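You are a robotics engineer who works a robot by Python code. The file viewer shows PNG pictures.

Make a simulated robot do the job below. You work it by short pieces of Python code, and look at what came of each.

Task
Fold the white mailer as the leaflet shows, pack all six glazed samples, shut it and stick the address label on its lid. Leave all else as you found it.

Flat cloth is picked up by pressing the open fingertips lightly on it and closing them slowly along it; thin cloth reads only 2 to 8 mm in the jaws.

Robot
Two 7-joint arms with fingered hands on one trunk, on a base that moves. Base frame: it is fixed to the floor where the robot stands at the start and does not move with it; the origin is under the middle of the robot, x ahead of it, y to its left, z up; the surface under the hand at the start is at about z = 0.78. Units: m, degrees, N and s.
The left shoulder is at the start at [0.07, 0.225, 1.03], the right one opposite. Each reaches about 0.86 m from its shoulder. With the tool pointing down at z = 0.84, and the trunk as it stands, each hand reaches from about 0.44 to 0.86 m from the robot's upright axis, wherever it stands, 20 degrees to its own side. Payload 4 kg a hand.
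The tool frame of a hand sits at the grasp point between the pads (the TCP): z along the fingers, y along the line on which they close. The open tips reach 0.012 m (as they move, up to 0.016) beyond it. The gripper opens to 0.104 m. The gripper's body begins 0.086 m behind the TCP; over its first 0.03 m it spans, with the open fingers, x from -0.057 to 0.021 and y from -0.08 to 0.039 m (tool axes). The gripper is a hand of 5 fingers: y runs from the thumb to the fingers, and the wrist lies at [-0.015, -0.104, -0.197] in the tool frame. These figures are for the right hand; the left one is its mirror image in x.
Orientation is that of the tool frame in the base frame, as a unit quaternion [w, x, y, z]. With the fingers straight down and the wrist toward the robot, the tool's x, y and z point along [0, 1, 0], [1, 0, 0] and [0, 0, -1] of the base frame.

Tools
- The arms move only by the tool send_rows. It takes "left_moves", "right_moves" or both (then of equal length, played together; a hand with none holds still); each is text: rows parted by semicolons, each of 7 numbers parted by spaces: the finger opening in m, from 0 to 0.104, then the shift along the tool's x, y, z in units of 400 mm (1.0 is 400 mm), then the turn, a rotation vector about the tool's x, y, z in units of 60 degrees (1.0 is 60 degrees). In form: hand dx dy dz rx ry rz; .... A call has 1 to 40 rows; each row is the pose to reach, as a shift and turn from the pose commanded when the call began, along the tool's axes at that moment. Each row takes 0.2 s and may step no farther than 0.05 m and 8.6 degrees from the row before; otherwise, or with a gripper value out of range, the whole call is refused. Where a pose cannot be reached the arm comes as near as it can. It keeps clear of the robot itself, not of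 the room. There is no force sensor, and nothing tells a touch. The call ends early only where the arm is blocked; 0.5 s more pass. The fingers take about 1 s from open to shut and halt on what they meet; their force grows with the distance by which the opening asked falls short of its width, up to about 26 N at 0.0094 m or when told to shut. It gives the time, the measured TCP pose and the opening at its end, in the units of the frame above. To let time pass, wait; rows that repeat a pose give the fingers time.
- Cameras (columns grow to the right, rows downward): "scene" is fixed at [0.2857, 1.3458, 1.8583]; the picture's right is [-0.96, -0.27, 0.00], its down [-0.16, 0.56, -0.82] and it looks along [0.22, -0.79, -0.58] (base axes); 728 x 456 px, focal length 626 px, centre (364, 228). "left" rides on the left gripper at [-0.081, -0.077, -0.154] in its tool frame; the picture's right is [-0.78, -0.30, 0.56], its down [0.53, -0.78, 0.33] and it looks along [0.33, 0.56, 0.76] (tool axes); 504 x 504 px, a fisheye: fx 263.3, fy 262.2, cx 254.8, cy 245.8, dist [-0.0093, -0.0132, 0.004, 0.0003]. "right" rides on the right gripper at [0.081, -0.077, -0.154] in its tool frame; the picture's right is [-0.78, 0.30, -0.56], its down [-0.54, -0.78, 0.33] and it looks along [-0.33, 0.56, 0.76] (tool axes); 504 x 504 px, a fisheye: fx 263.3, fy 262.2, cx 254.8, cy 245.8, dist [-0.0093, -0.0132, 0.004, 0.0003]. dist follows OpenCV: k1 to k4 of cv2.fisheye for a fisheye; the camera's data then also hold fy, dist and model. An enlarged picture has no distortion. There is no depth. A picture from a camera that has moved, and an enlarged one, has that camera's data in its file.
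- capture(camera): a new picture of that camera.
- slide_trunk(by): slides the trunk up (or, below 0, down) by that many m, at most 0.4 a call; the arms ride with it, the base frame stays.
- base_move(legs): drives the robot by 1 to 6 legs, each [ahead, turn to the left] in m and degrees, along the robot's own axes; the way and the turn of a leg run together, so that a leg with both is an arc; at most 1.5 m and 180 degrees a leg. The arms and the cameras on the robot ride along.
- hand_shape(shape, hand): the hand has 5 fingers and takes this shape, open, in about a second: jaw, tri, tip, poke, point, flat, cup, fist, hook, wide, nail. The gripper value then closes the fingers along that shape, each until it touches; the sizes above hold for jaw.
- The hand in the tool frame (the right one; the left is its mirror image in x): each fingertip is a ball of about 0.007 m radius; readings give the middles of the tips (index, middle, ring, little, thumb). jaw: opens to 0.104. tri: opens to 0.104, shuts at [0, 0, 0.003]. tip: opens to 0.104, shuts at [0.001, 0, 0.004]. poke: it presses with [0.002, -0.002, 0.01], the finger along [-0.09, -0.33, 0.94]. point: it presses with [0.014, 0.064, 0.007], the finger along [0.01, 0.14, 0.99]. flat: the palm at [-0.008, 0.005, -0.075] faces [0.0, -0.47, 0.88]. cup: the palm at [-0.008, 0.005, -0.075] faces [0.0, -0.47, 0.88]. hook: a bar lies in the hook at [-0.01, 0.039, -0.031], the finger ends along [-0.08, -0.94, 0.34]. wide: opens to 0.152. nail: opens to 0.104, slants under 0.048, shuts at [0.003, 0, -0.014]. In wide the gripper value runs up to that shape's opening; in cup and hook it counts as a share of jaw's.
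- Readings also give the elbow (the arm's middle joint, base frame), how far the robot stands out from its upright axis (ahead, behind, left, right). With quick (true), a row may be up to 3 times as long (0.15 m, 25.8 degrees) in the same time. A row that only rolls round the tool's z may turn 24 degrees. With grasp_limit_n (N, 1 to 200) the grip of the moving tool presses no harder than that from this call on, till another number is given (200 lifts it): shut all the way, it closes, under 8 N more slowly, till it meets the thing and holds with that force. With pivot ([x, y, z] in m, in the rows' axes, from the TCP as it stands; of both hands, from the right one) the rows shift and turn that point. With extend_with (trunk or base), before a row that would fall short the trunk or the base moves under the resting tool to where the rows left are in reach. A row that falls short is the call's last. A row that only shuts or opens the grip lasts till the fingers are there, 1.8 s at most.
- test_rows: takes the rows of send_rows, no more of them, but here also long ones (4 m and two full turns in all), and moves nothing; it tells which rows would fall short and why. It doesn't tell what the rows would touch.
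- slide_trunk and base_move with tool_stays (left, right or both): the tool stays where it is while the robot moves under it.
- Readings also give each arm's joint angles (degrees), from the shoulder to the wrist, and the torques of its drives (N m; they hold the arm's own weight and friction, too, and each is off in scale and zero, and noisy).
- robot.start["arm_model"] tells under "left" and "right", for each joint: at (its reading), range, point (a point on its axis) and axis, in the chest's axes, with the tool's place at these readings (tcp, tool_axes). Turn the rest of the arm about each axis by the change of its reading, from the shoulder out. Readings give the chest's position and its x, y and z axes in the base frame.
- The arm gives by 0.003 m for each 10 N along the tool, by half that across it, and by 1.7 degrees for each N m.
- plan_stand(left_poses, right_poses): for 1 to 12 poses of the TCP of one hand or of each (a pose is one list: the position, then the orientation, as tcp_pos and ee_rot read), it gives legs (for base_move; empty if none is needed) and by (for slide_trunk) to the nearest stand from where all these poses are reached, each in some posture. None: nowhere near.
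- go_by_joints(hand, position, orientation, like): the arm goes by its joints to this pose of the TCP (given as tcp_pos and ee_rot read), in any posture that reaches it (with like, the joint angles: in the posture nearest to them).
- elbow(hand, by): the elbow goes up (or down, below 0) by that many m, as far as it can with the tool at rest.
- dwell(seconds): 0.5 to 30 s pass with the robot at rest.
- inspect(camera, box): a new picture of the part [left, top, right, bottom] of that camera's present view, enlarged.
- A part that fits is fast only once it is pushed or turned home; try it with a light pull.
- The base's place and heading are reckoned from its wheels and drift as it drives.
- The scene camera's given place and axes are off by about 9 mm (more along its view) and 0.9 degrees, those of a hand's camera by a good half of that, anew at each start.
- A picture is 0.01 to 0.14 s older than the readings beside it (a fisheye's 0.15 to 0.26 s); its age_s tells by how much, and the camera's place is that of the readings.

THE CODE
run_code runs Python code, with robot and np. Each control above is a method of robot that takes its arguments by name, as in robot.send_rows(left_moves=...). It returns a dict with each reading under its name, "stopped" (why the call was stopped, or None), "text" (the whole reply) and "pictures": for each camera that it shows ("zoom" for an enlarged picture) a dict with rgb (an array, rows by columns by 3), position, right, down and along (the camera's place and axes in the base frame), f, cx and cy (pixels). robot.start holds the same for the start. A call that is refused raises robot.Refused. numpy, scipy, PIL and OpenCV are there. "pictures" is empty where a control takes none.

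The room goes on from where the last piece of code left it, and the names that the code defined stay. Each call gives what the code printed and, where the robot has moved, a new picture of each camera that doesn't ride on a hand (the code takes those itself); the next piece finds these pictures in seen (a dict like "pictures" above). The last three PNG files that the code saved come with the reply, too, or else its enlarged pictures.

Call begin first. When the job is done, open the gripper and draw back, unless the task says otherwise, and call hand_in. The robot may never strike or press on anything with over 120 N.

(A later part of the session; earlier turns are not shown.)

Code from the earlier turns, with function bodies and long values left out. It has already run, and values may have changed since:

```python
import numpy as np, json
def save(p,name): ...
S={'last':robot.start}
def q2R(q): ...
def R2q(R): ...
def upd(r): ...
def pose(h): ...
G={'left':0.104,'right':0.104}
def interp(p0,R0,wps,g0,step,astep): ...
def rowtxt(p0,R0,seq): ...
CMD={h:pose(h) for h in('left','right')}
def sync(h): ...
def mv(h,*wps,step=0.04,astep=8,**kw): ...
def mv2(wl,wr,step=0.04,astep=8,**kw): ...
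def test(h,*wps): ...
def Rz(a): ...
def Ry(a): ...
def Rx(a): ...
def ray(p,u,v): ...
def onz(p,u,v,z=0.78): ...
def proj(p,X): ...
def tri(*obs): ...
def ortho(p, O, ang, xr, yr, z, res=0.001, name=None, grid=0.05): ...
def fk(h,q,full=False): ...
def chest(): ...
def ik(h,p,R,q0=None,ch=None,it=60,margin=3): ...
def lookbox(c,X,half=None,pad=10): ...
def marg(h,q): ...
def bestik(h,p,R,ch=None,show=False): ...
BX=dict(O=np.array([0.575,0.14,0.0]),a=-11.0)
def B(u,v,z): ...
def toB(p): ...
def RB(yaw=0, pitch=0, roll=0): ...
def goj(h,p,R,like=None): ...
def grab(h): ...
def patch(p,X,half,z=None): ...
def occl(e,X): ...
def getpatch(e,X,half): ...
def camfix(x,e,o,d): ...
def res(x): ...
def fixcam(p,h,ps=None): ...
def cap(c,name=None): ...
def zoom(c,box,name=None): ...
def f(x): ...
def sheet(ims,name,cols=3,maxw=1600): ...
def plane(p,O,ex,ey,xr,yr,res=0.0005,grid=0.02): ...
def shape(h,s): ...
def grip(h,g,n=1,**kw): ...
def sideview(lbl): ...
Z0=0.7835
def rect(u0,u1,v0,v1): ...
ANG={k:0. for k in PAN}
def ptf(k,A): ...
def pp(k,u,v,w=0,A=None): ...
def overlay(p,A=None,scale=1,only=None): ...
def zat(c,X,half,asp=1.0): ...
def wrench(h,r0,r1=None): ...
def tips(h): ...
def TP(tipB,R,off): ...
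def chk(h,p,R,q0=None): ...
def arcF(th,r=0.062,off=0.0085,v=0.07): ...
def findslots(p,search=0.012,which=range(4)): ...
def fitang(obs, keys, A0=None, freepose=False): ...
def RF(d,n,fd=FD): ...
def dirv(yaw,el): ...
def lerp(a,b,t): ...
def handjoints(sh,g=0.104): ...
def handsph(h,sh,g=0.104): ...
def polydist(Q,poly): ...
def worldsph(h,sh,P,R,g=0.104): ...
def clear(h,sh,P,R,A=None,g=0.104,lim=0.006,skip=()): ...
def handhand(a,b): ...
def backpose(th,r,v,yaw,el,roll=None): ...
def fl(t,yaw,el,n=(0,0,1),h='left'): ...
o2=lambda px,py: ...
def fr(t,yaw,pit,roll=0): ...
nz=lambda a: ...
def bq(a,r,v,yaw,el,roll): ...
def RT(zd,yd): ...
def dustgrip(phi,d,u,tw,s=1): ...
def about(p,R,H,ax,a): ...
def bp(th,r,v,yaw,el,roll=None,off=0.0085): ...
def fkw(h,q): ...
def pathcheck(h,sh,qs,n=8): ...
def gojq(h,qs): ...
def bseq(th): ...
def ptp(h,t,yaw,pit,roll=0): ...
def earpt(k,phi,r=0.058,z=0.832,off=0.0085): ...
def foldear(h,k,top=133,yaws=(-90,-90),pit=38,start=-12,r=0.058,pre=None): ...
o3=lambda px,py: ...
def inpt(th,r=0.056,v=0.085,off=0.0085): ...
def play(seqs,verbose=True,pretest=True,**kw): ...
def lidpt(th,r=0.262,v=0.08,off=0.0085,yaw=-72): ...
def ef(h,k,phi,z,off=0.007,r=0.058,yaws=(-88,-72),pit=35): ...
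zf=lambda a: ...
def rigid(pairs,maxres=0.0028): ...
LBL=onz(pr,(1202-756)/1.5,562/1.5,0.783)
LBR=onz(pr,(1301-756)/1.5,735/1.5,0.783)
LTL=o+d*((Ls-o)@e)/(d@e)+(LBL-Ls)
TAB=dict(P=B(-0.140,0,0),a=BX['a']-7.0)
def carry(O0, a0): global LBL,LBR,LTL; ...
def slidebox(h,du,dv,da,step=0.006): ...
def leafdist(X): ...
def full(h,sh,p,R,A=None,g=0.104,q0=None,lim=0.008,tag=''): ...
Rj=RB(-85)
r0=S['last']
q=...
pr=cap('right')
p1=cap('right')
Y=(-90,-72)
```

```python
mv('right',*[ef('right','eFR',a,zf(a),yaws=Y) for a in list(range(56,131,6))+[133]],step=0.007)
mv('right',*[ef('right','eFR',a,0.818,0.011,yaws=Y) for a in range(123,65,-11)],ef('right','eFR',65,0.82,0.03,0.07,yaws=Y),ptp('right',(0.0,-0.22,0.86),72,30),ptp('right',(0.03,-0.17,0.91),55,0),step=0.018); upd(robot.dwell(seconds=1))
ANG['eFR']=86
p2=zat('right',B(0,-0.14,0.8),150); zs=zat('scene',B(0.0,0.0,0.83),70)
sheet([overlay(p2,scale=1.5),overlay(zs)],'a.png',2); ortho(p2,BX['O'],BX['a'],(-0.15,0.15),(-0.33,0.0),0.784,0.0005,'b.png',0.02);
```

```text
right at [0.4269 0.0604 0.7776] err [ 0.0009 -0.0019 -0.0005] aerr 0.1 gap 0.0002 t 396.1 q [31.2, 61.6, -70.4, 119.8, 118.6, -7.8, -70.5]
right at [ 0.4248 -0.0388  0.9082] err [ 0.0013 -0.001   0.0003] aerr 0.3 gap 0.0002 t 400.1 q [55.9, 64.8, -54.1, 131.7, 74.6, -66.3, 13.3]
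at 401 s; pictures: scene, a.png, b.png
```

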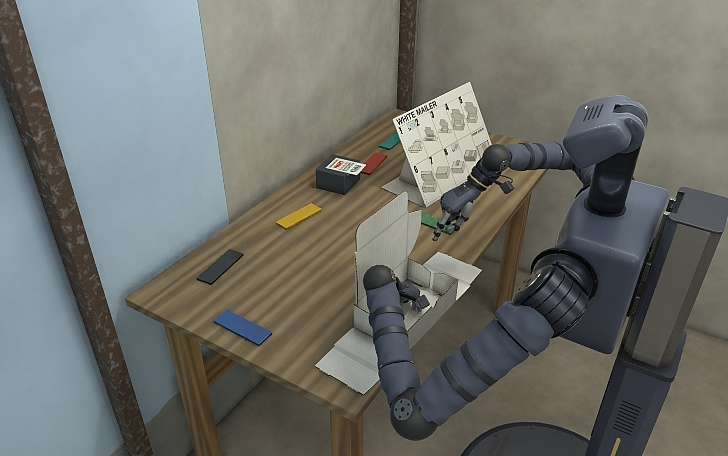

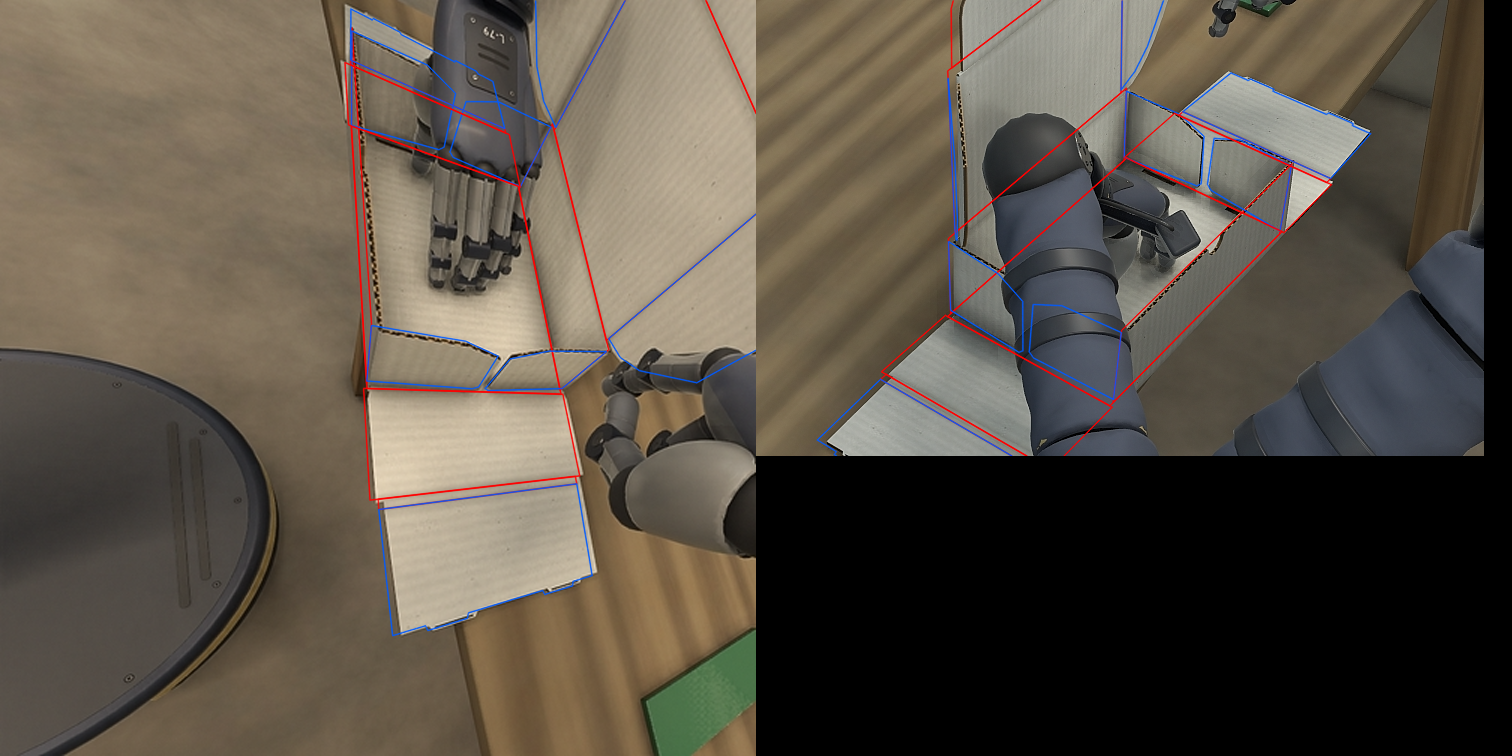

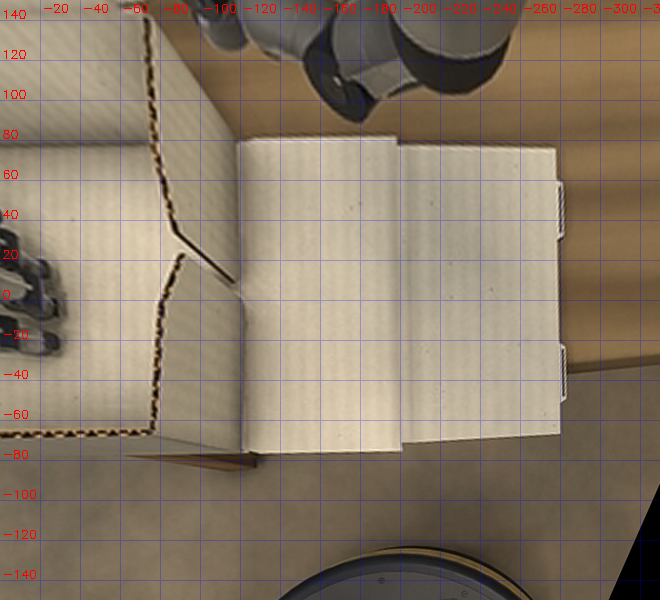

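```python
o4=lambda px,py:np.array([0.15-py*0.0005,-px*0.0005])
rigid([((.071,-.279),o4(555,149)),((-.071,-.279),o4(560,434)),((.0785,-.1985),o4(396,137)),((-.0785,-.1985),o4(402,451))]+findslots(zs)[:0])
ANG.update(front=89,eFL=88,eFR=87,eBR=87)
def sidept(s,al,r,u,off=0.0085):
    a=np.radians(al); return (u,s*(0.122+r*np.cos(a)+off*np.sin(a)),Z0+r*np.sin(a)-off*np.cos(a))
q=None
for al,off,u in((0,0.025,-0.1),(0,0.025,-0.06),(0,0.012,-0.06),(30,0.01,-0.06),(60,0.009,-0.06),(90,0.0085,-0.058)):
    q=full('right','point',*ptp('right',sidept(-1,al,0.06,u,off),28,58),dict(ANG,sR=al),q0=q if q is not None else [17,44,-92,127,-69,-48,92],tag=al)
bestik('right',*ptp('right',sidept(-1,0,0.06,-0.06,0.025),28,58),show=True);
```

```text
n 4 shift mm [-0.629  -0.4129] turn 1.02 resid mm 0.7
0 [   4   54  -89  109 -105  -71  130] m34 leaf 400 armtab 226 {'table': ('idxD', 45)}
0 [   7   54  -86  108 -102  -67  132] m35 leaf 366 armtab 186 {'table': ('idxD', 5)}
0 [   7   56  -85  111 -101  -66  130] m32 leaf 365 armtab 186 {'table': ('idxD', 5), 'sR': ('idxM', -2), 'spR': ('idxM', 1), 'iR': ('idxM', 5)}
30 [  6  59 -83 118 -99 -64 126] m25 leaf 365 armtab 186 {'table': ('idxD', 19), 'sR': ('idxD', 2), 'spR': ('idxM', 4), 'iR': ('idxM', 7)}
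60 [  5  58 -81 124 -96 -61 119] m20 leaf 377 armtab 184 {'table': ('ringP', 41), 'sR': ('idxD', 0), 'spR': ('idxM', 8)}
90 [  4  53 -78 126 -92 -59 112] m18 leaf 395 armtab 181 {'table': ('ringM', 45), 'eFR': ('idxD', 3), 'sR': ('idxD', 0)}
   36 [-21.  46. -48. 108.  59.  47. -39.] [-0.0642 -0.1933  0.8912]
   36 [  12.   54.  -92.  108. -100.  -69.  131.] [ 0.0394 -0.2517  0.9135]
   27 [-39.  24. -17. 108.  11.  31.  -3.] [-0.1329 -0.0707  0.8687]
   26 [-40.  17. -10. 108.  -8.  30.  13.] [-0.1385 -0.0295  0.864 ]
   25 [-41.  16. -10. 108. -11.  31.  15.] [-0.1387 -0.0234  0.8634]
   23 [-42.   0.   3. 108. -44.  38.  42.] [-0.1259  0.0617  0.8576]
at 401 s; pictures: none, as the robot has not moved
```

```python
Rj=RB(-76)
mv('left',(B(-0.024,0.03,0.808),None),(B(-0.022,0.052,0.808),Rj,0.07),(None,None),(None,None),step=0.01,verbose=False); mv('left',(B(-0.022,0.052,0.789),Rj),step=0.005); print(tips('left'))
sp=lambda al,off=0.0085,u=-0.06,r=0.06:ptp('right',sidept(-1,al,r,u,off),28,58)
mv('right',ptp('right',(-0.07,-0.24,0.89),45,25),ptp('right',(-0.115,-0.2,0.83),30,52),sp(0,0.025,-0.105),step=0.03,astep=6)
mv('right',sp(0,0.025,-0.064),sp(0,0.012,-0.062),step=0.008); p1=cap('right')
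mv('right',*[sp(a,0.01) for a in range(5,46,5)],step=0.008)
zs=zat('scene',B(0.0,-0.12,0.83),55)
sheet([overlay(p1,scale=1.5),overlay(zs,dict(ANG,sR=45))],'a.png',2)
```

```text
left at [0.5028 0.2346 0.795 ] err [-0.001  -0.0009  0.006 ] aerr 0.4 gap 0.0681 t 403.8 q [30.1, 41.8, -39.0, 116.2, 72.5, -75.7, -31.3]
[[-0.0183  0.009   0.7909]
 [-0.0024  0.0139  0.792 ]
 [ 0.0144  0.0158  0.7957]
 [ 0.0292  0.0187  0.8086]
 [-0.0326  0.0921  0.7919]]
right hand would fall short: row 3, 4, 5, 6, 7, 8, 9, 10, 11, 12, 13, 14 (row 3: joint 4 at its end (1 is at the shoulder); short by 0.018 m and 4.0 degrees; another posture of the arm reaches the last pose; with extend_with the robot looks for a place from which the rows are in reach)
right fingertips at the last pose, as now bent (base frame): [[0.344, 0.046, 0.754], [0.261, 0.011, 0.726], [0.257, -0.004, 0.726], [0.255, -0.017, 0.728], [0.303, 0.045, 0.741]]
Traceback (most recent call last):
  File "code77", line 5, in <module>
    mv('right',ptp('right',(-0.07,-0.24,0.89),45,25),ptp('right',(-0.115,-0.2,0.83),30,52),sp(0,0.025,-0.105),step=0.03,astep=6)
    ~~^^^^^^^^^^^^^^^^^^^^^^^^^^^^^^^^^^^^^^^^^^^^^^^^^^^^^^^^^^^^^^^^^^^^^^^^^^^^^^^^^^^^^^^^^^^^^^^^^^^^^^^^^^^^^^^^^^^^^^^^^^
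  File "code2", line 51, in mv
    return play({h:interp(*CMD[h],wps,G[h],step,astep)},**kw)
  File "code61", line 7, in play
    if 'short' in t or 'every row is in reach' not in t: print(t[:700]); raise RuntimeError('not sent')
                                                                         ^^^^^^^^^^^^^^^^^^^^^^^^^^^^^^
RuntimeError: not sent
at 404 s; pictures: scene
```

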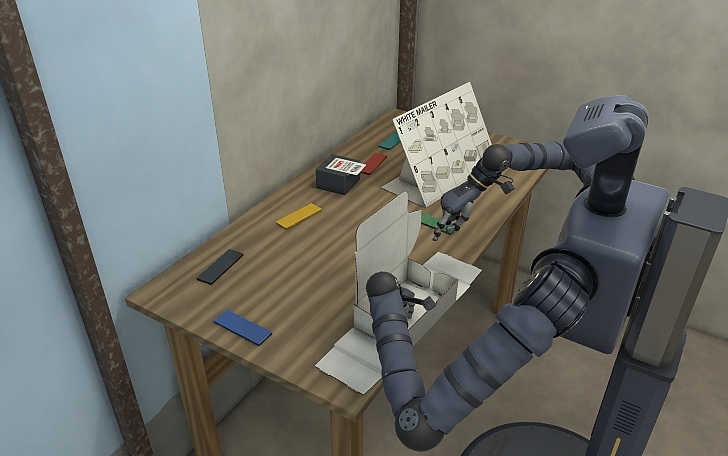

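```python
W=[ptp('right',(0.02,-0.25,0.88),65,35),ptp('right',(-0.06,-0.27,0.85),58,52),ptp('right',(-0.115,-0.24,0.825),48,58),ptp('right',(-0.115,-0.21,0.775),36,58),sp(0,0.025,-0.105)]
q=None
for w in W: q=full('right','point',*w,q0=q)
mv('right',*W,step=0.03,astep=6)
mv('right',sp(0,0.025,-0.064),sp(0,0.012,-0.062),step=0.008); p1=cap('right')
mv('right',*[sp(a,0.01) for a in range(5,46,5)],step=0.008)
zs=zat('scene',B(0.0,-0.12,0.83),55)
sheet([overlay(p1,scale=1.5),overlay(zs,dict(ANG,sR=45))],'a.png',2)
```

```text
[-16  66  -1 115 129 -39 -76] m29 leaf 234 armtab 115 {}
 [-32  23  24 114 120 -64 -89] m29 leaf 289 armtab 112 {}
 [ -40   -1   28  117  116  -70 -102] m22 leaf 359 armtab 189 {'table': ('litP', 72)}
 [ -45   -8   20  112  120  -60 -120] m14 leaf 388 armtab 224 {'table': ('idxD', 62)}
 [ -47  -12   12  109  125  -52 -133] m11 leaf 404 armtab 231 {'table': ('idxD', 50)}
right at [0.3108 0.0277 0.703 ] err [-0.0011 -0.0004  0.0021] aerr 0.2 gap 0.0002 t 408.4 q [-48.5, -1.3, 3.4, 109.7, 139.3, -42.7, -143.4]
right at [0.352  0.0137 0.7131] err [-0.0001  0.0008 -0.0008] aerr 0.2 gap 0.0002 t 410.5 q [-42.9, 1.5, 2.1, 111.2, 137.0, -36.0, -138.2]
right at [0.3575 0.0216 0.7599] err [-0.0002 -0.0004 -0.0014] aerr 0.4 gap 0.0959 t 412.8 q [-45.6, 4.0, -1.0, 121.2, 134.2, -27.8, -133.8]
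at 413 s; pictures: scene, a.png
```

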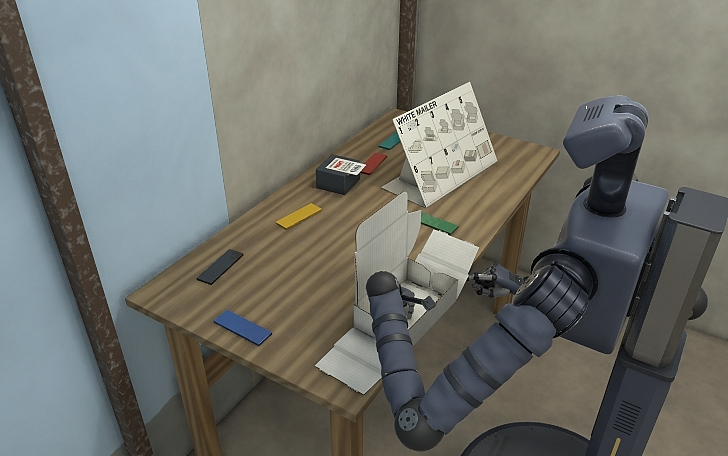

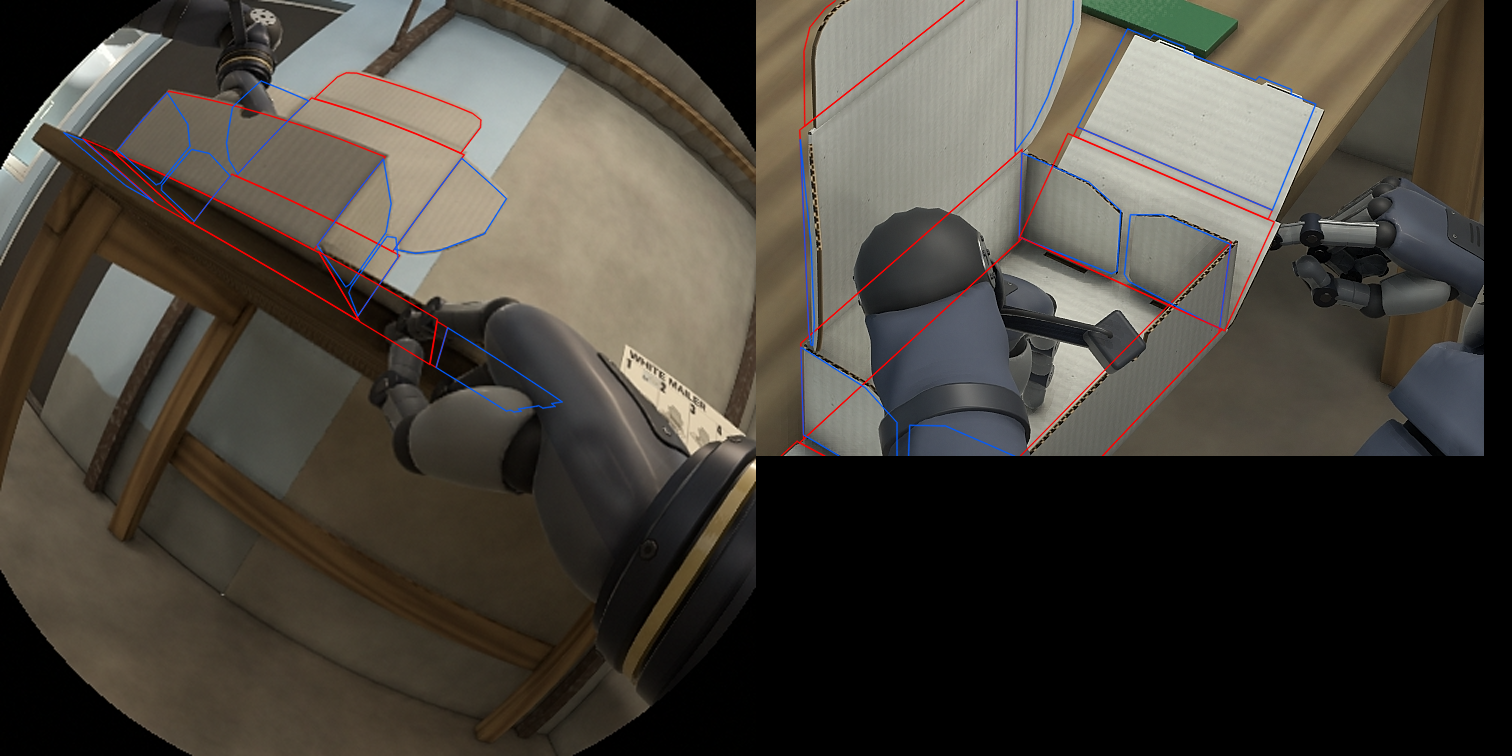

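```python
mv('right',*[sp(a,0.009,-0.06) for a in range(50,71,5)],step=0.008); z1=zat('scene',B(0.0,-0.12,0.86),45)
mv('right',*[sp(a,0.008,-0.058) for a in range(75,91,5)],step=0.008); z2=zat('scene',B(0.0,-0.12,0.86),45)
sheet([z1,z2],'a.png',2); sheet([cap('left'),cap('right')],'b.png',2)
```

```text
right at [0.3667 0.0403 0.7775] err [ 0.0018 -0.0009 -0.0017] aerr 0.3 gap 0.0 t 414.3 q [-45.8, 4.3, -5.1, 124.8, 132.5, -22.9, -134.0]
right at [0.3735 0.0579 0.7864] err [-0.0007 -0.0022  0.0005] aerr 0.2 gap 0.0 t 415.6 q [-45.0, 2.9, -8.5, 125.7, 129.7, -20.3, -134.1]
at 416 s; pictures: scene, a.png, b.png
```

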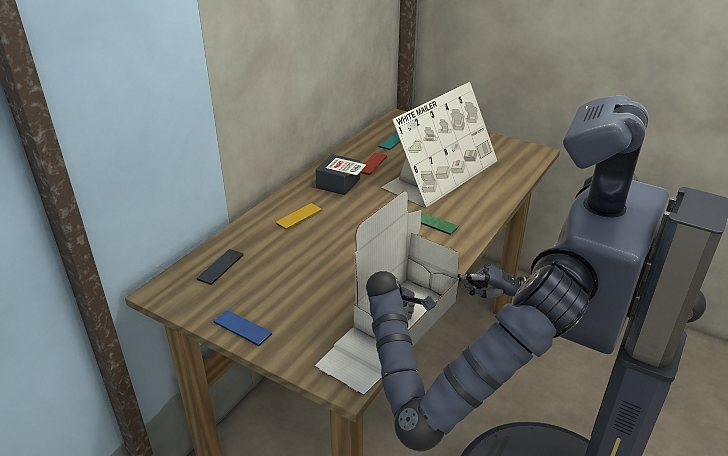

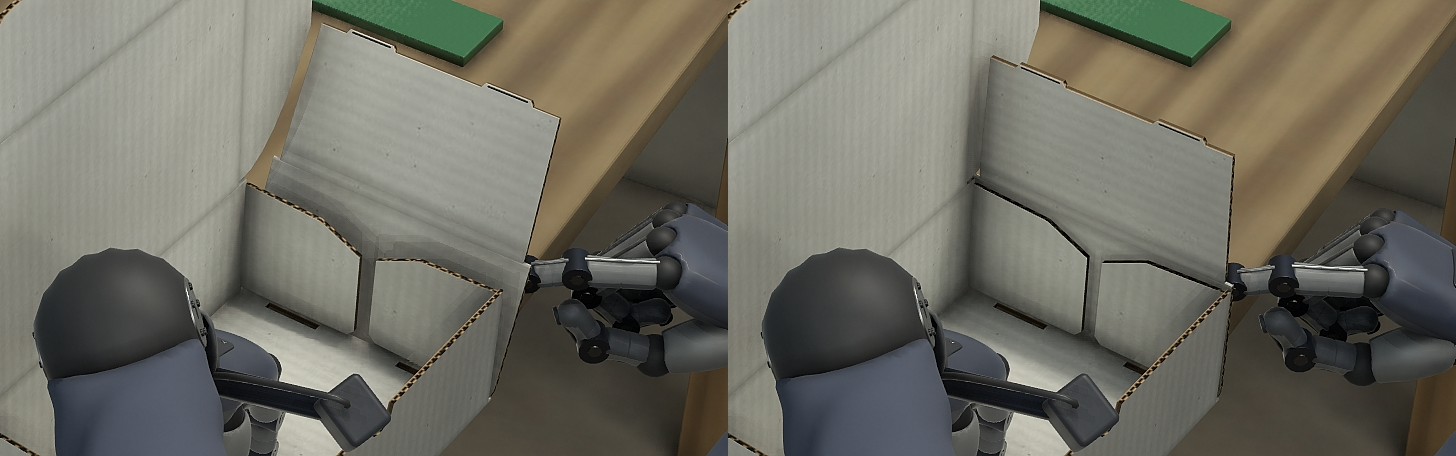

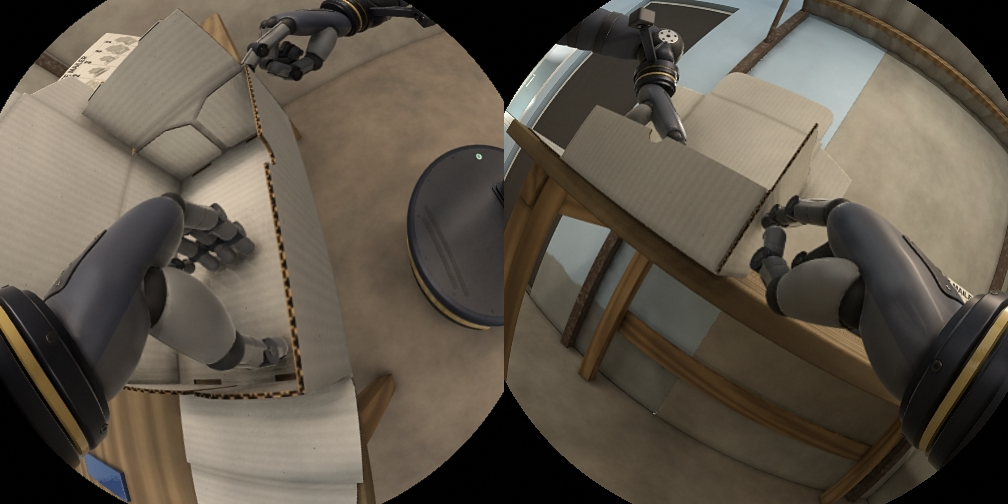

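```python
def xz(s,x,z,u): return (u,s*(0.122-x*1e-3),Z0+z*1e-3)
sq=lambda x,z,u=-0.055:ptp('right',xz(-1,x,z,u),28,56)
for x,z in((-12,90),(-7,125),(30,108),(35,86)): full('right','point',*sq(x,z),dict(ANG,sR=80,spR=45,iR=45),tag=(x,z)); print(handhand(('right','point',*sq(x,z)),('left','jaw',*pose('left'),0.07)))
mv('right',sq(-13,75),sq(-15,100),sq(-12,124),sq(2,126),sq(16,121),step=0.007); z1=zat('scene',B(0.0,-0.12,0.86),45); l1=cap('left')
mv('right',sq(29,110),sq(36,97),sq(36,86),step=0.006); z2=zat('scene',B(0.0,-0.12,0.86),45)
sheet([z1,z2],'a.png',2); sheet([l1,cap('left'),cap('right')],'b.png',3)
```

```text
(-12, 90) [ -46    5   -9  134  110  -14 -113] m10 leaf 395 armtab 186 {'sR': ('idxD', 6), 'spR': ('idxD', 1), 'iR': ('idxD', 1)}
('idxD', 'midP', 138)
(-7, 125) [ -42   21  -19  140  105    5 -104] m4 leaf 406 armtab 197 {}
('idxD', 'palm', 138)
(30, 108) [ -40   13  -23  135  102    2 -108] m8 leaf 426 armtab 188 {'sR': ('midM', 6), 'spR': ('midM', 7), 'iR': ('midM', 7)}
('idxD', 'palm', 100)
(35, 86) [ -44    2  -18  131  107  -10 -118] m13 leaf 425 armtab 181 {'front': ('midP', 3), 'eFR': ('midP', 3), 'sR': ('midP', -2), 'spR': ('midP', 2), 'iR': ('idxD', -9)}
('idxD', 'palm', 93)
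right at [0.3848 0.0811 0.8482] err [ 0.0013 -0.0001  0.0001] aerr 0.4 gap 0.0 t 419.5 q [-40.7, 15.5, -22.2, 138.2, 122.1, 4.1, -125.5]
right at [0.3926 0.1011 0.8137] err [0.002  0.0012 0.0006] aerr 0.2 gap 0.0961 t 421.6 q [-42.2, 5.8, -20.4, 130.9, 121.3, -5.4, -130.5]
at 422 s; pictures: scene, a.png, b.png
```

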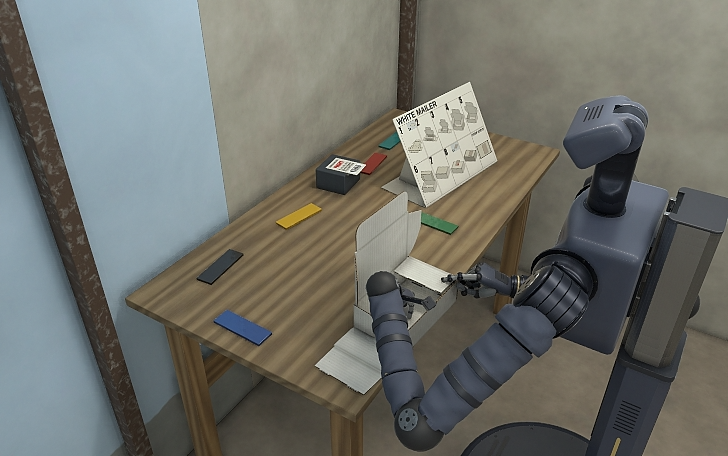

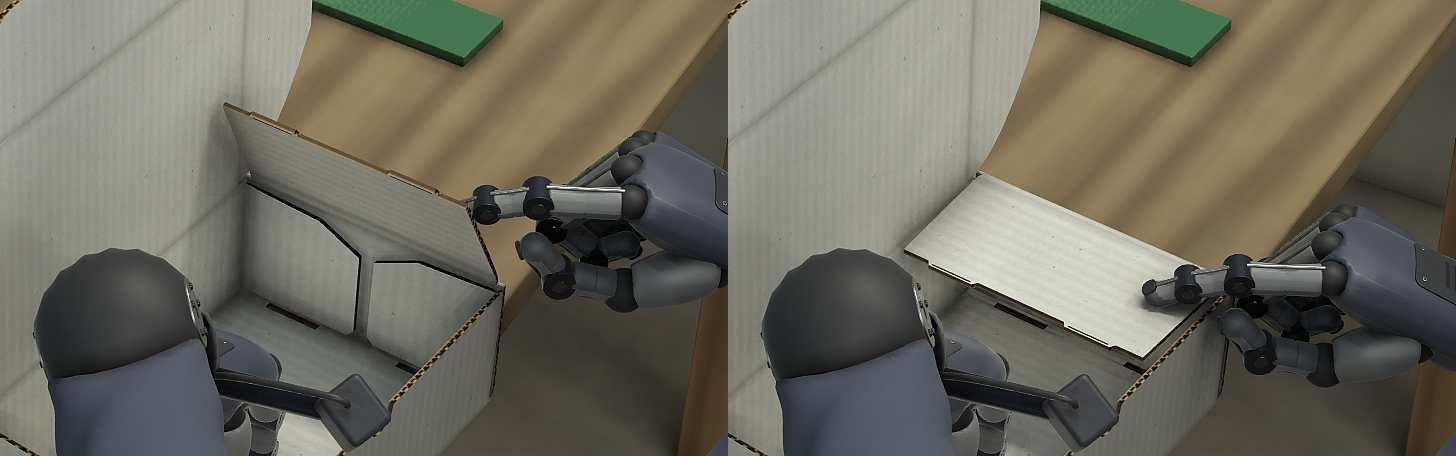

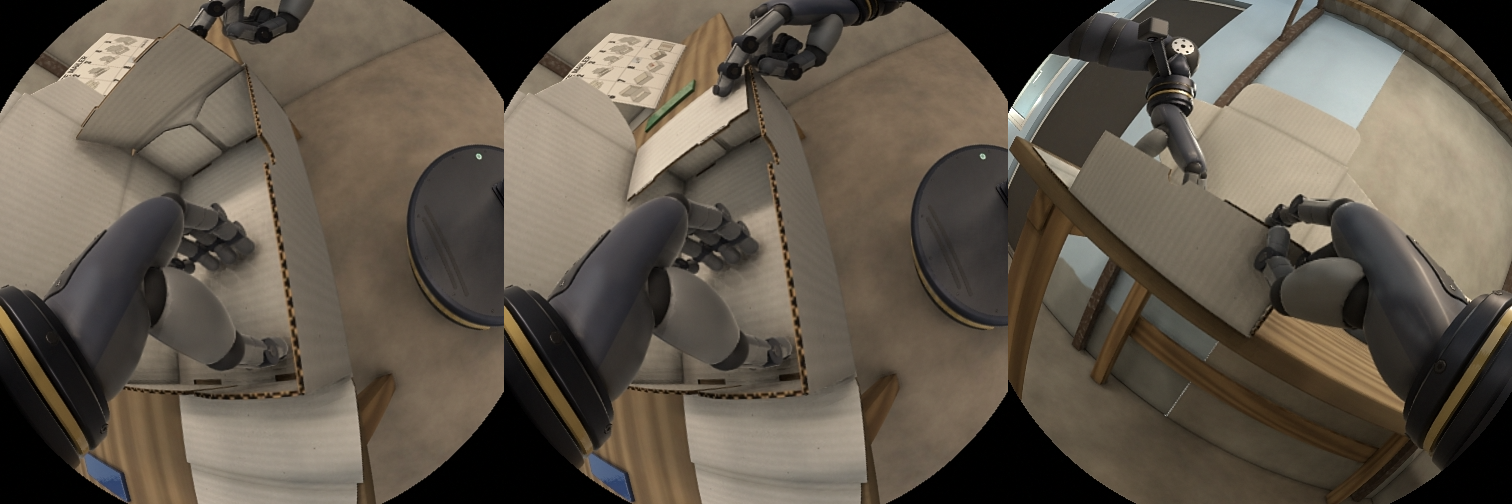

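```python
mv('right',sq(35,100),sq(26,114),sq(10,124),sq(-15,126),sq(-40,120),sq(-62,112),sq(-72,108,-0.09),step=0.01)
mv('right',ptp('right',(-0.10,-0.25,0.875),50,55),ptp('right',(-0.04,-0.29,0.89),75,55),step=0.03,astep=6)
shape('right','jaw'); upd(robot.dwell(seconds=0.5))
def jawpose(s,F,T,u=-0.011):
    F=np.array(F,float);T=np.array(T,float); d=F-T; L=np.linalg.norm(d); pit=np.degrees(np.arctan2(d[1],d[0])); R=RB(-90*s,pit); m=(F+T)/2
    return B(*xz(s,m[0],m[1],u))-R[:,2]*0.003,R,max(0,(L-14)*1e-3)
def fpos(phi,r=50,off=8.5):
    a=np.radians(phi); return (6.5*np.sin(a/2)+r*np.sin(a)-off*np.cos(a),76.5+6.5*np.cos(a/2)+r*np.cos(a)+off*np.sin(a))
ht=lambda phi:np.interp(phi,[52,100,125,150,180],[50,46,42,36,27])
q=None
for F,T,al,phi in [((-62,122),(-110,53),55,47),((0,128),(-48,59),85,30)]+[(fpos(f),(-8.5,ht(f)),90,f) for f in(52,75,100,125,150,165,180)]:
    p,R,g=jawpose(-1,F,T); q=full('right','jaw',p,R,dict(ANG,sR=al,spR=phi/2,iR=phi/2),g,q,tag='%d g%.0f'%(phi,g*1000)); print('      ',handhand(('right','jaw',p,R,g),('left','jaw',*pose('left'),0.07)))
A=dict(ANG,sR=58,spR=24,iR=24)
sheet([overlay(cap('right'),A,1.5),overlay(cap('left'),A,1.5)],'a.png',2)
```

```text
right at [0.3198 0.0108 0.8356] err [ 0.0001 -0.0005  0.0005] aerr 0.5 gap 0.0961 t 426.0 q [-57.2, 11.5, 1.4, 139.0, 133.1, -19.0, -126.5]
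right at [ 0.3563 -0.1153  0.8341] err [ 0.0004  0.0004 -0.0001] aerr 0.2 gap 0.0961 t 428.3 q [-20.7, 47.7, 9.8, 101.3, 142.6, -68.8, -96.9]
47 g70 [  4  34  -3 103 124 -75 -77] m39 leaf 200 armtab 61 {}
       ('midD', 'midP', 184)
30 g70 [  6  26  -7 107 115 -72 -72] m37 leaf 217 armtab 62 {'iR': ('midD', 5)}
       ('idxD', 'palm', 129)
52 g69 [  7  20  -9 106 110 -71 -72] m38 leaf 226 armtab 48 {'eFR': ('thD', 1), 'sR': ('thD', 1), 'iR': ('idxD', -1)}
       ('idxD', 'palm', 91)
75 g66 [ 12  26 -16 111  99 -67 -60] m33 leaf 254 armtab 78 {'eFR': ('thD', 1), 'sR': ('thD', 1), 'iR': ('idxD', -1)}
       ('midD', 'midP', 74)
100 g59 [ 21  32 -27 114  87 -67 -46] m29 leaf 286 armtab 104 {'eFR': ('thD', 1), 'sR': ('thD', 0), 'iR': ('idxD', -1)}
       ('midD', 'midP', 60)
125 g48 [ 31  34 -38 115  78 -71 -34] m28 leaf 308 armtab 118 {'eFR': ('thD', 1), 'sR': ('thD', 0), 'iR': ('idxD', -2)}
       ('midM', 'midP', 57)
150 g33 [ 40  35 -48 115  74 -74 -26] m28 leaf 312 armtab 126 {'eFR': ('thD', 1), 'sR': ('thD', 0), 'spR': ('thM', 8), 'iR': ('idxD', -2)}
       ('midM', 'midP', 60)
165 g22 [ 45  36 -54 115  74 -74 -23] m29 leaf 311 armtab 134 {'eFR': ('thD', 1), 'sR': ('thD', 0), 'iR': ('idxD', -2)}
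       ('midP', 'midP', 63)
180 g10 [ 47  38 -58 115  75 -72 -23] m29 leaf 311 armtab 141 {'eFR': ('thD', 1), 'eBR': ('ringD', 3), 'sR': ('thD', 0), 'spR': ('litP', 5), 'iR': ('idxD', -3)}
       ('midP', 'midP', 71)
at 430 s; pictures: scene, a.png
```

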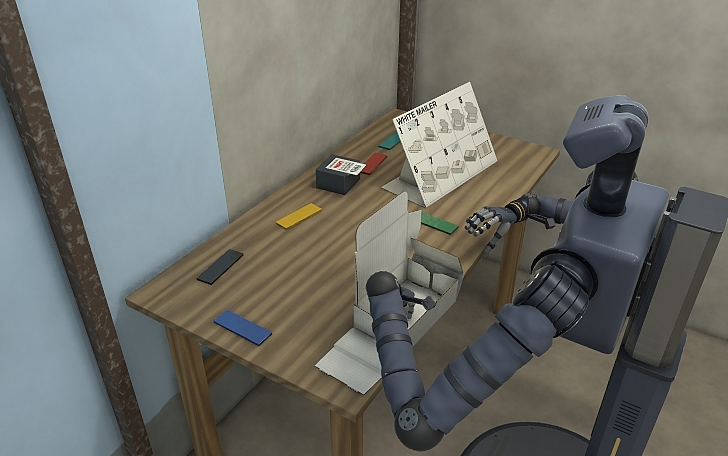

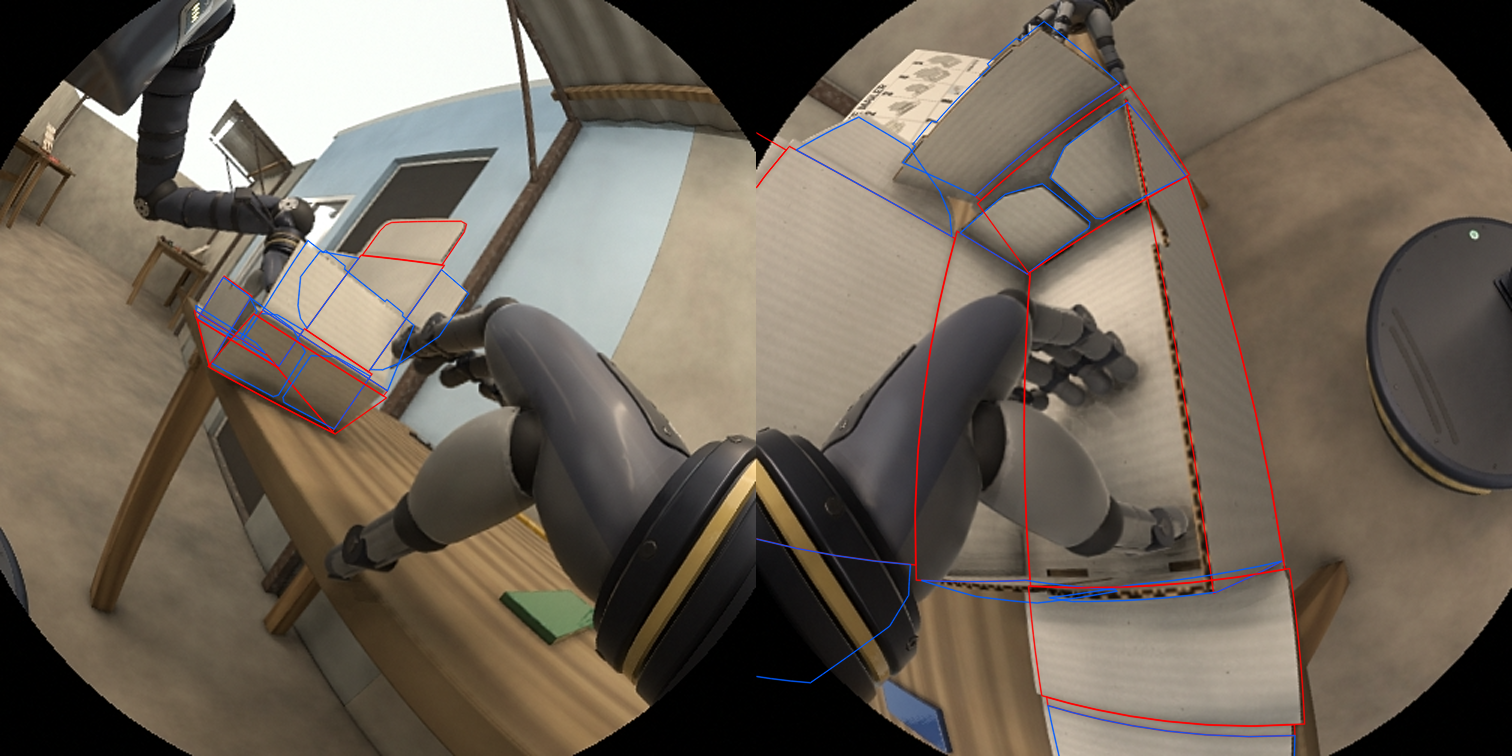

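```python
def rollseq(s,items,step=0.006,astep=3):
    h='left' if s>0 else 'right'; seq=[]; p,R=CMD[h]; g=G[h]
    for F,T in items:
        p1,R1,g1=jawpose(s,F,T); sub=interp(p,R,[(p1,R1)],g,step,astep); g0=seq[-1][3] if seq else g
        for i,(a,b,_) in enumerate(sub):
            want=g0+(g1-g0)*(i+1)/len(sub)
            if abs(want-g)>=0.0032: g=want
            seq.append((a,b,g,want))
        p,R=p1,R1
    return play({h:[x[:3] for x in seq]})
p,R,g=jawpose(-1,(-75,122),(-123,53)); grip('right',g,2,verbose=False,grasp_limit_n=20); mv('right',(p,R),step=0.02,astep=5)
rollseq(-1,[((-45,123),(-93,54)),((0,126),(-48,57)),((25,122),(-23,53)),(fpos(55),(-8.5,ht(55)))],step=0.008)
z1=zat('scene',B(0.0,-0.12,0.86),45); l1=cap('left')
rollseq(-1,[(fpos(f),(-8,ht(f))) for f in(65,75,88,100)])
z2=zat('scene',B(0.0,-0.12,0.86),45); print(tips('right'))
sheet([z1,z2],'a.png',2); sheet([l1,cap('left'),cap('right')],'b.png',3)
```

```text
right at [ 0.4164 -0.0264  0.8723] err [-0.0002 -0.0004 -0.0004] aerr 0.4 gap 0.072 t 432.9 q [4.5, 46.0, -11.9, 102.3, 136.5, -68.1, -85.7]
right at [0.4585 0.0799 0.8714] err [ 0.0015 -0.001   0.0024] aerr 0.4 gap 0.0725 t 436.5 q [12.3, 35.9, -24.7, 106.5, 123.5, -55.5, -78.5]
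right at [0.4614 0.088  0.8506] err [ 0.001  -0.0019  0.0013] aerr 0.5 gap 0.0599 t 439.2 q [30.1, 42.8, -41.8, 114.3, 96.0, -52.7, -46.7]
[[-0.0152 -0.0679  0.8639]
 [ 0.002  -0.0665  0.8646]
 [ 0.0176 -0.0687  0.868 ]
 [ 0.0326 -0.0727  0.8799]
 [-0.0098 -0.1328  0.83  ]]
at 439 s; pictures: scene, a.png, b.png
```

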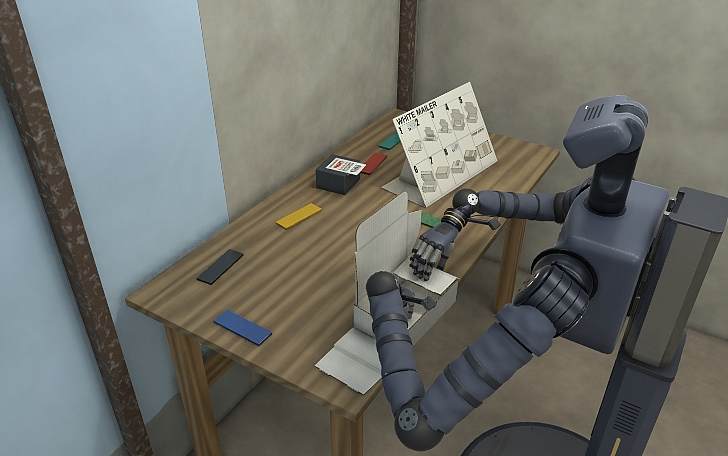

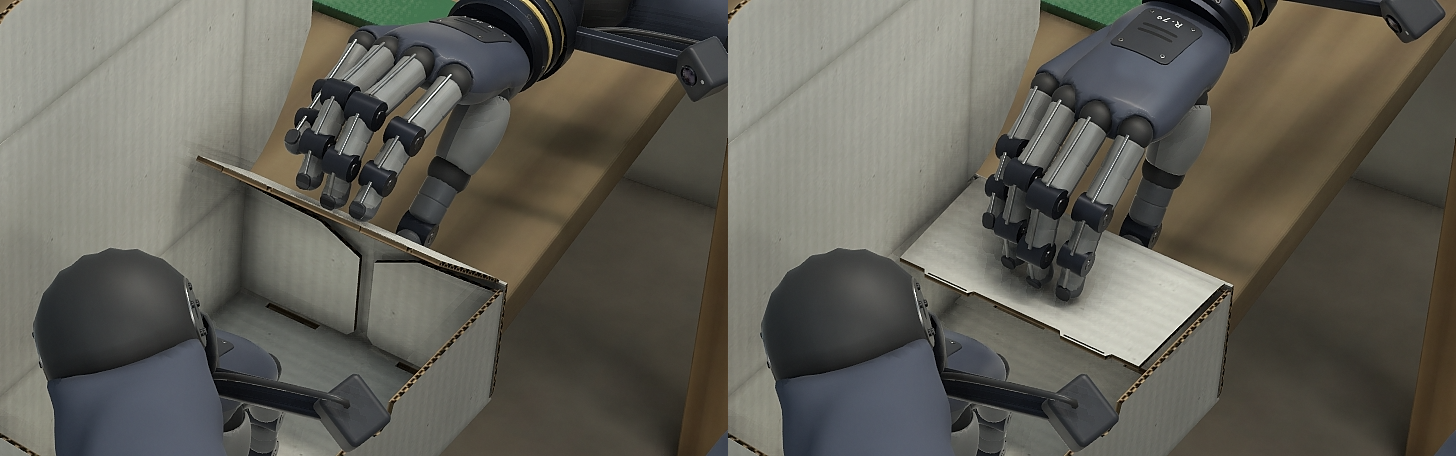

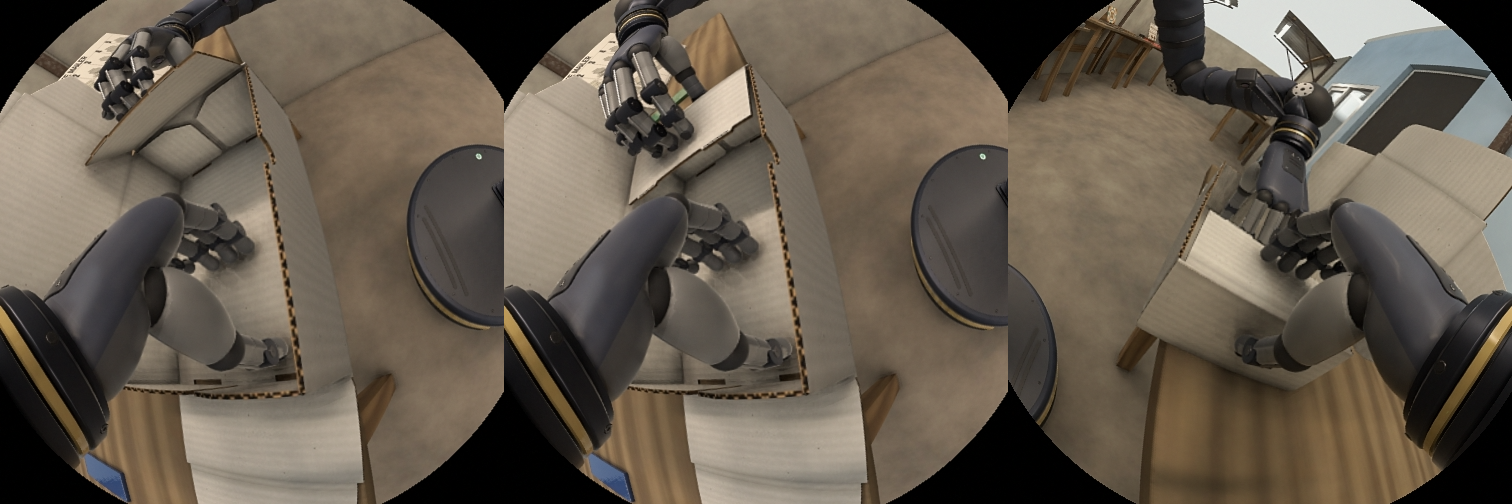

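```python
rollseq(-1,[(fpos(f),(-8,ht(f))) for f in(112,125,138)])
z1=zat('scene',B(0.0,-0.12,0.84),40)
rollseq(-1,[(fpos(f),(-8,ht(f))) for f in(150,165)])
z2=zat('scene',B(0.0,-0.12,0.84),40); print(tips('right'))
sheet([z1,z2],'a.png',2); sheet([zat('left',B(0,-0.11,0.81),70),cap('right')],'b.png',2)
```

```text
right at [0.46   0.0854 0.8319] err [ 0.001  -0.0007  0.0023] aerr 0.3 gap 0.0391 t 441.2 q [42.2, 39.4, -51.7, 115.4, 79.2, -65.8, -27.8]
right at [0.4572 0.0794 0.8177] err [ 0.0012  0.0013 -0.0002] aerr 0.4 gap 0.0285 t 442.8 q [46.3, 37.0, -55.8, 114.4, 74.3, -72.9, -22.8]
[[-0.0161 -0.091   0.8148]
 [ 0.0005 -0.0908  0.814 ]
 [ 0.0168 -0.0894  0.8171]
 [ 0.0335 -0.0906  0.8298]
 [-0.0105 -0.1285  0.8163]]
at 443 s; pictures: scene, a.png, b.png
```

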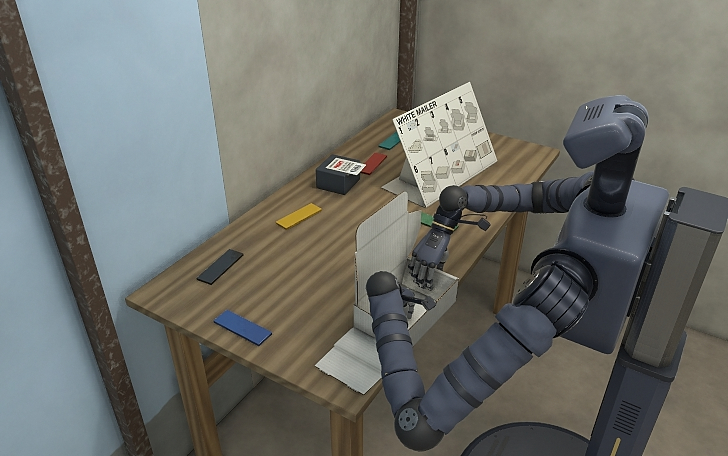

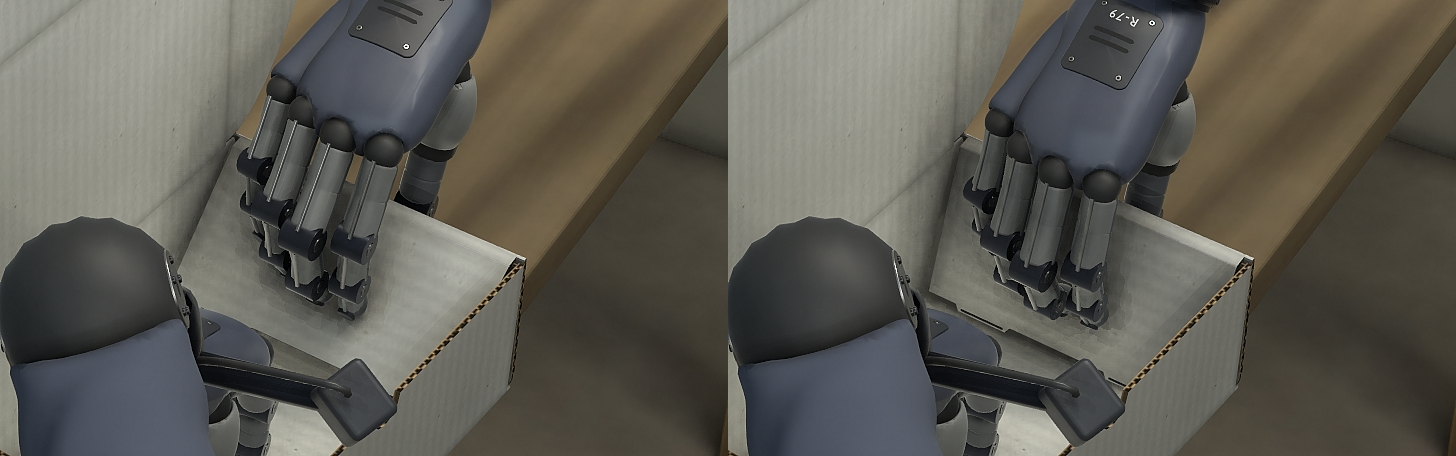

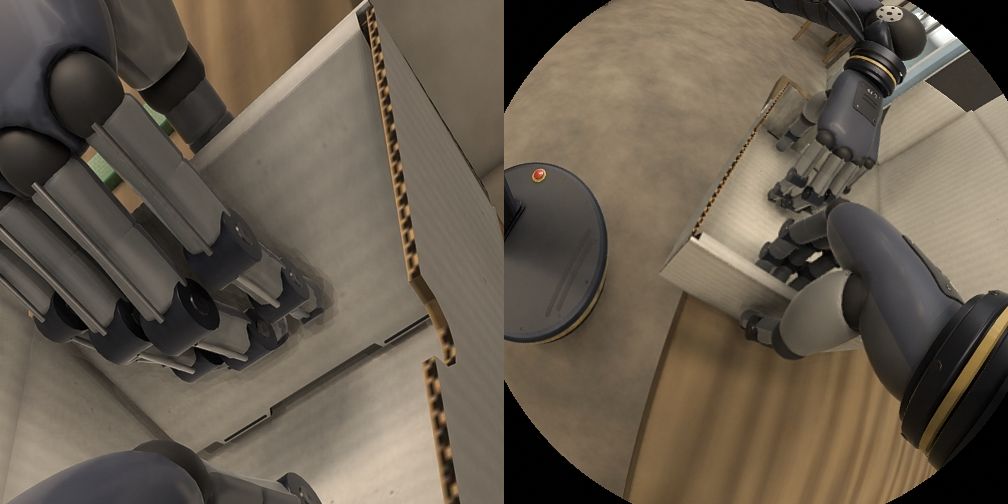

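```python
rollseq(-1,[(fpos(173),(-8.3,ht(173))),(fpos(180),(-8.5,ht(180)))],step=0.003)
z1=zat('left',B(0,-0.11,0.80),60)
grip('right',0.0,3); print(tips('right'))
z2=zat('left',B(0,-0.11,0.80),60)
sheet([z1,z2,zat('scene',B(0.0,-0.12,0.82),30)],'a.png',3)
```

```text
right at [0.4556 0.0753 0.8184] err [0.0019 0.0033 0.0052] aerr 0.4 gap 0.0235 t 444.2 q [46.1, 37.6, -55.8, 114.7, 74.4, -72.8, -23.2]
right at [0.4558 0.0753 0.8186] err [0.0021 0.0033 0.0054] aerr 0.4 gap 0.0225 t 444.9 q [46.1, 37.6, -55.8, 114.7, 74.4, -72.8, -23.2]
[[-0.0165 -0.0975  0.8156]
 [ 0.0011 -0.0962  0.8158]
 [ 0.0183 -0.0967  0.8185]
 [ 0.0329 -0.0985  0.83  ]
 [-0.0107 -0.1287  0.8173]]
at 445 s; pictures: scene, a.png
```

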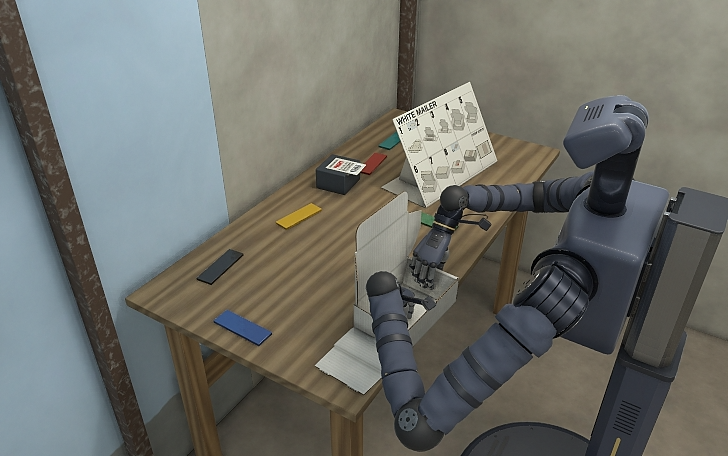

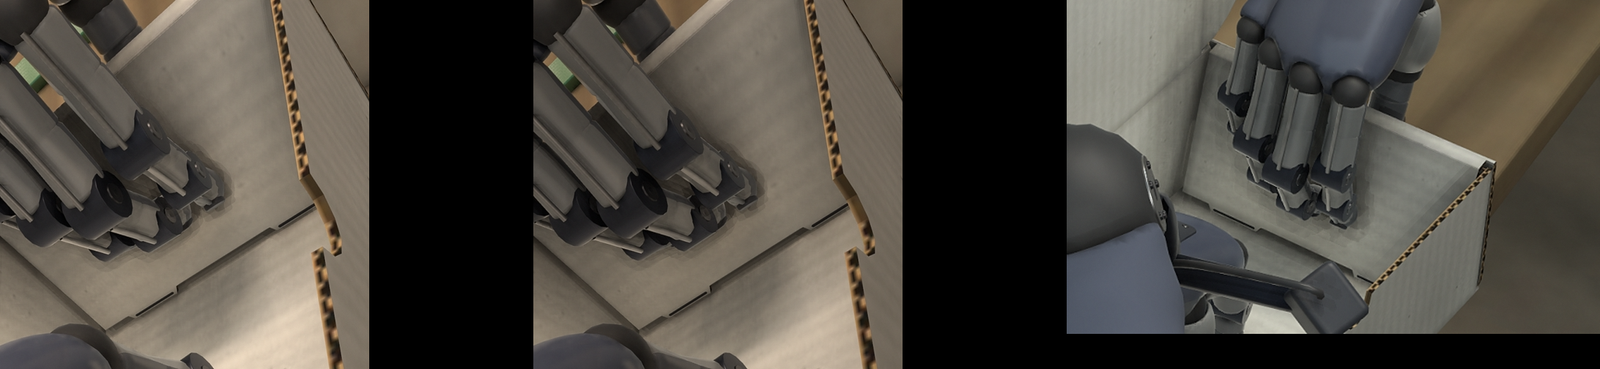

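```python
z0=zat('scene',B(0.04,-0.11,0.79),14)
p,R=CMD['right']; mv('right',(p+[0,0,0.007]+Rz(BX['a'])@[0,0.002,0],R),(None,None),(None,None),step=0.002,grasp_limit_n=200); print(tips('right'))
sheet([z0,zat('scene',B(0.04,-0.11,0.79),14),zat('left',B(0,-0.11,0.79),50),zat('scene',B(0.0,-0.12,0.82),30)],'a.png',2)
```

```text
right at [0.4543 0.0745 0.8186] err [-0.0001  0.0006 -0.0016] aerr 0.3 gap 0.0204 t 446.2 q [46.5, 37.5, -55.9, 114.7, 74.6, -73.4, -22.9]
[[-0.0174 -0.0992  0.8155]
 [-0.0011 -0.0982  0.815 ]
 [ 0.0155 -0.0992  0.8183]
 [ 0.0318 -0.0997  0.8298]
 [-0.0118 -0.1299  0.8174]]
at 448 s; pictures: scene, a.png
```

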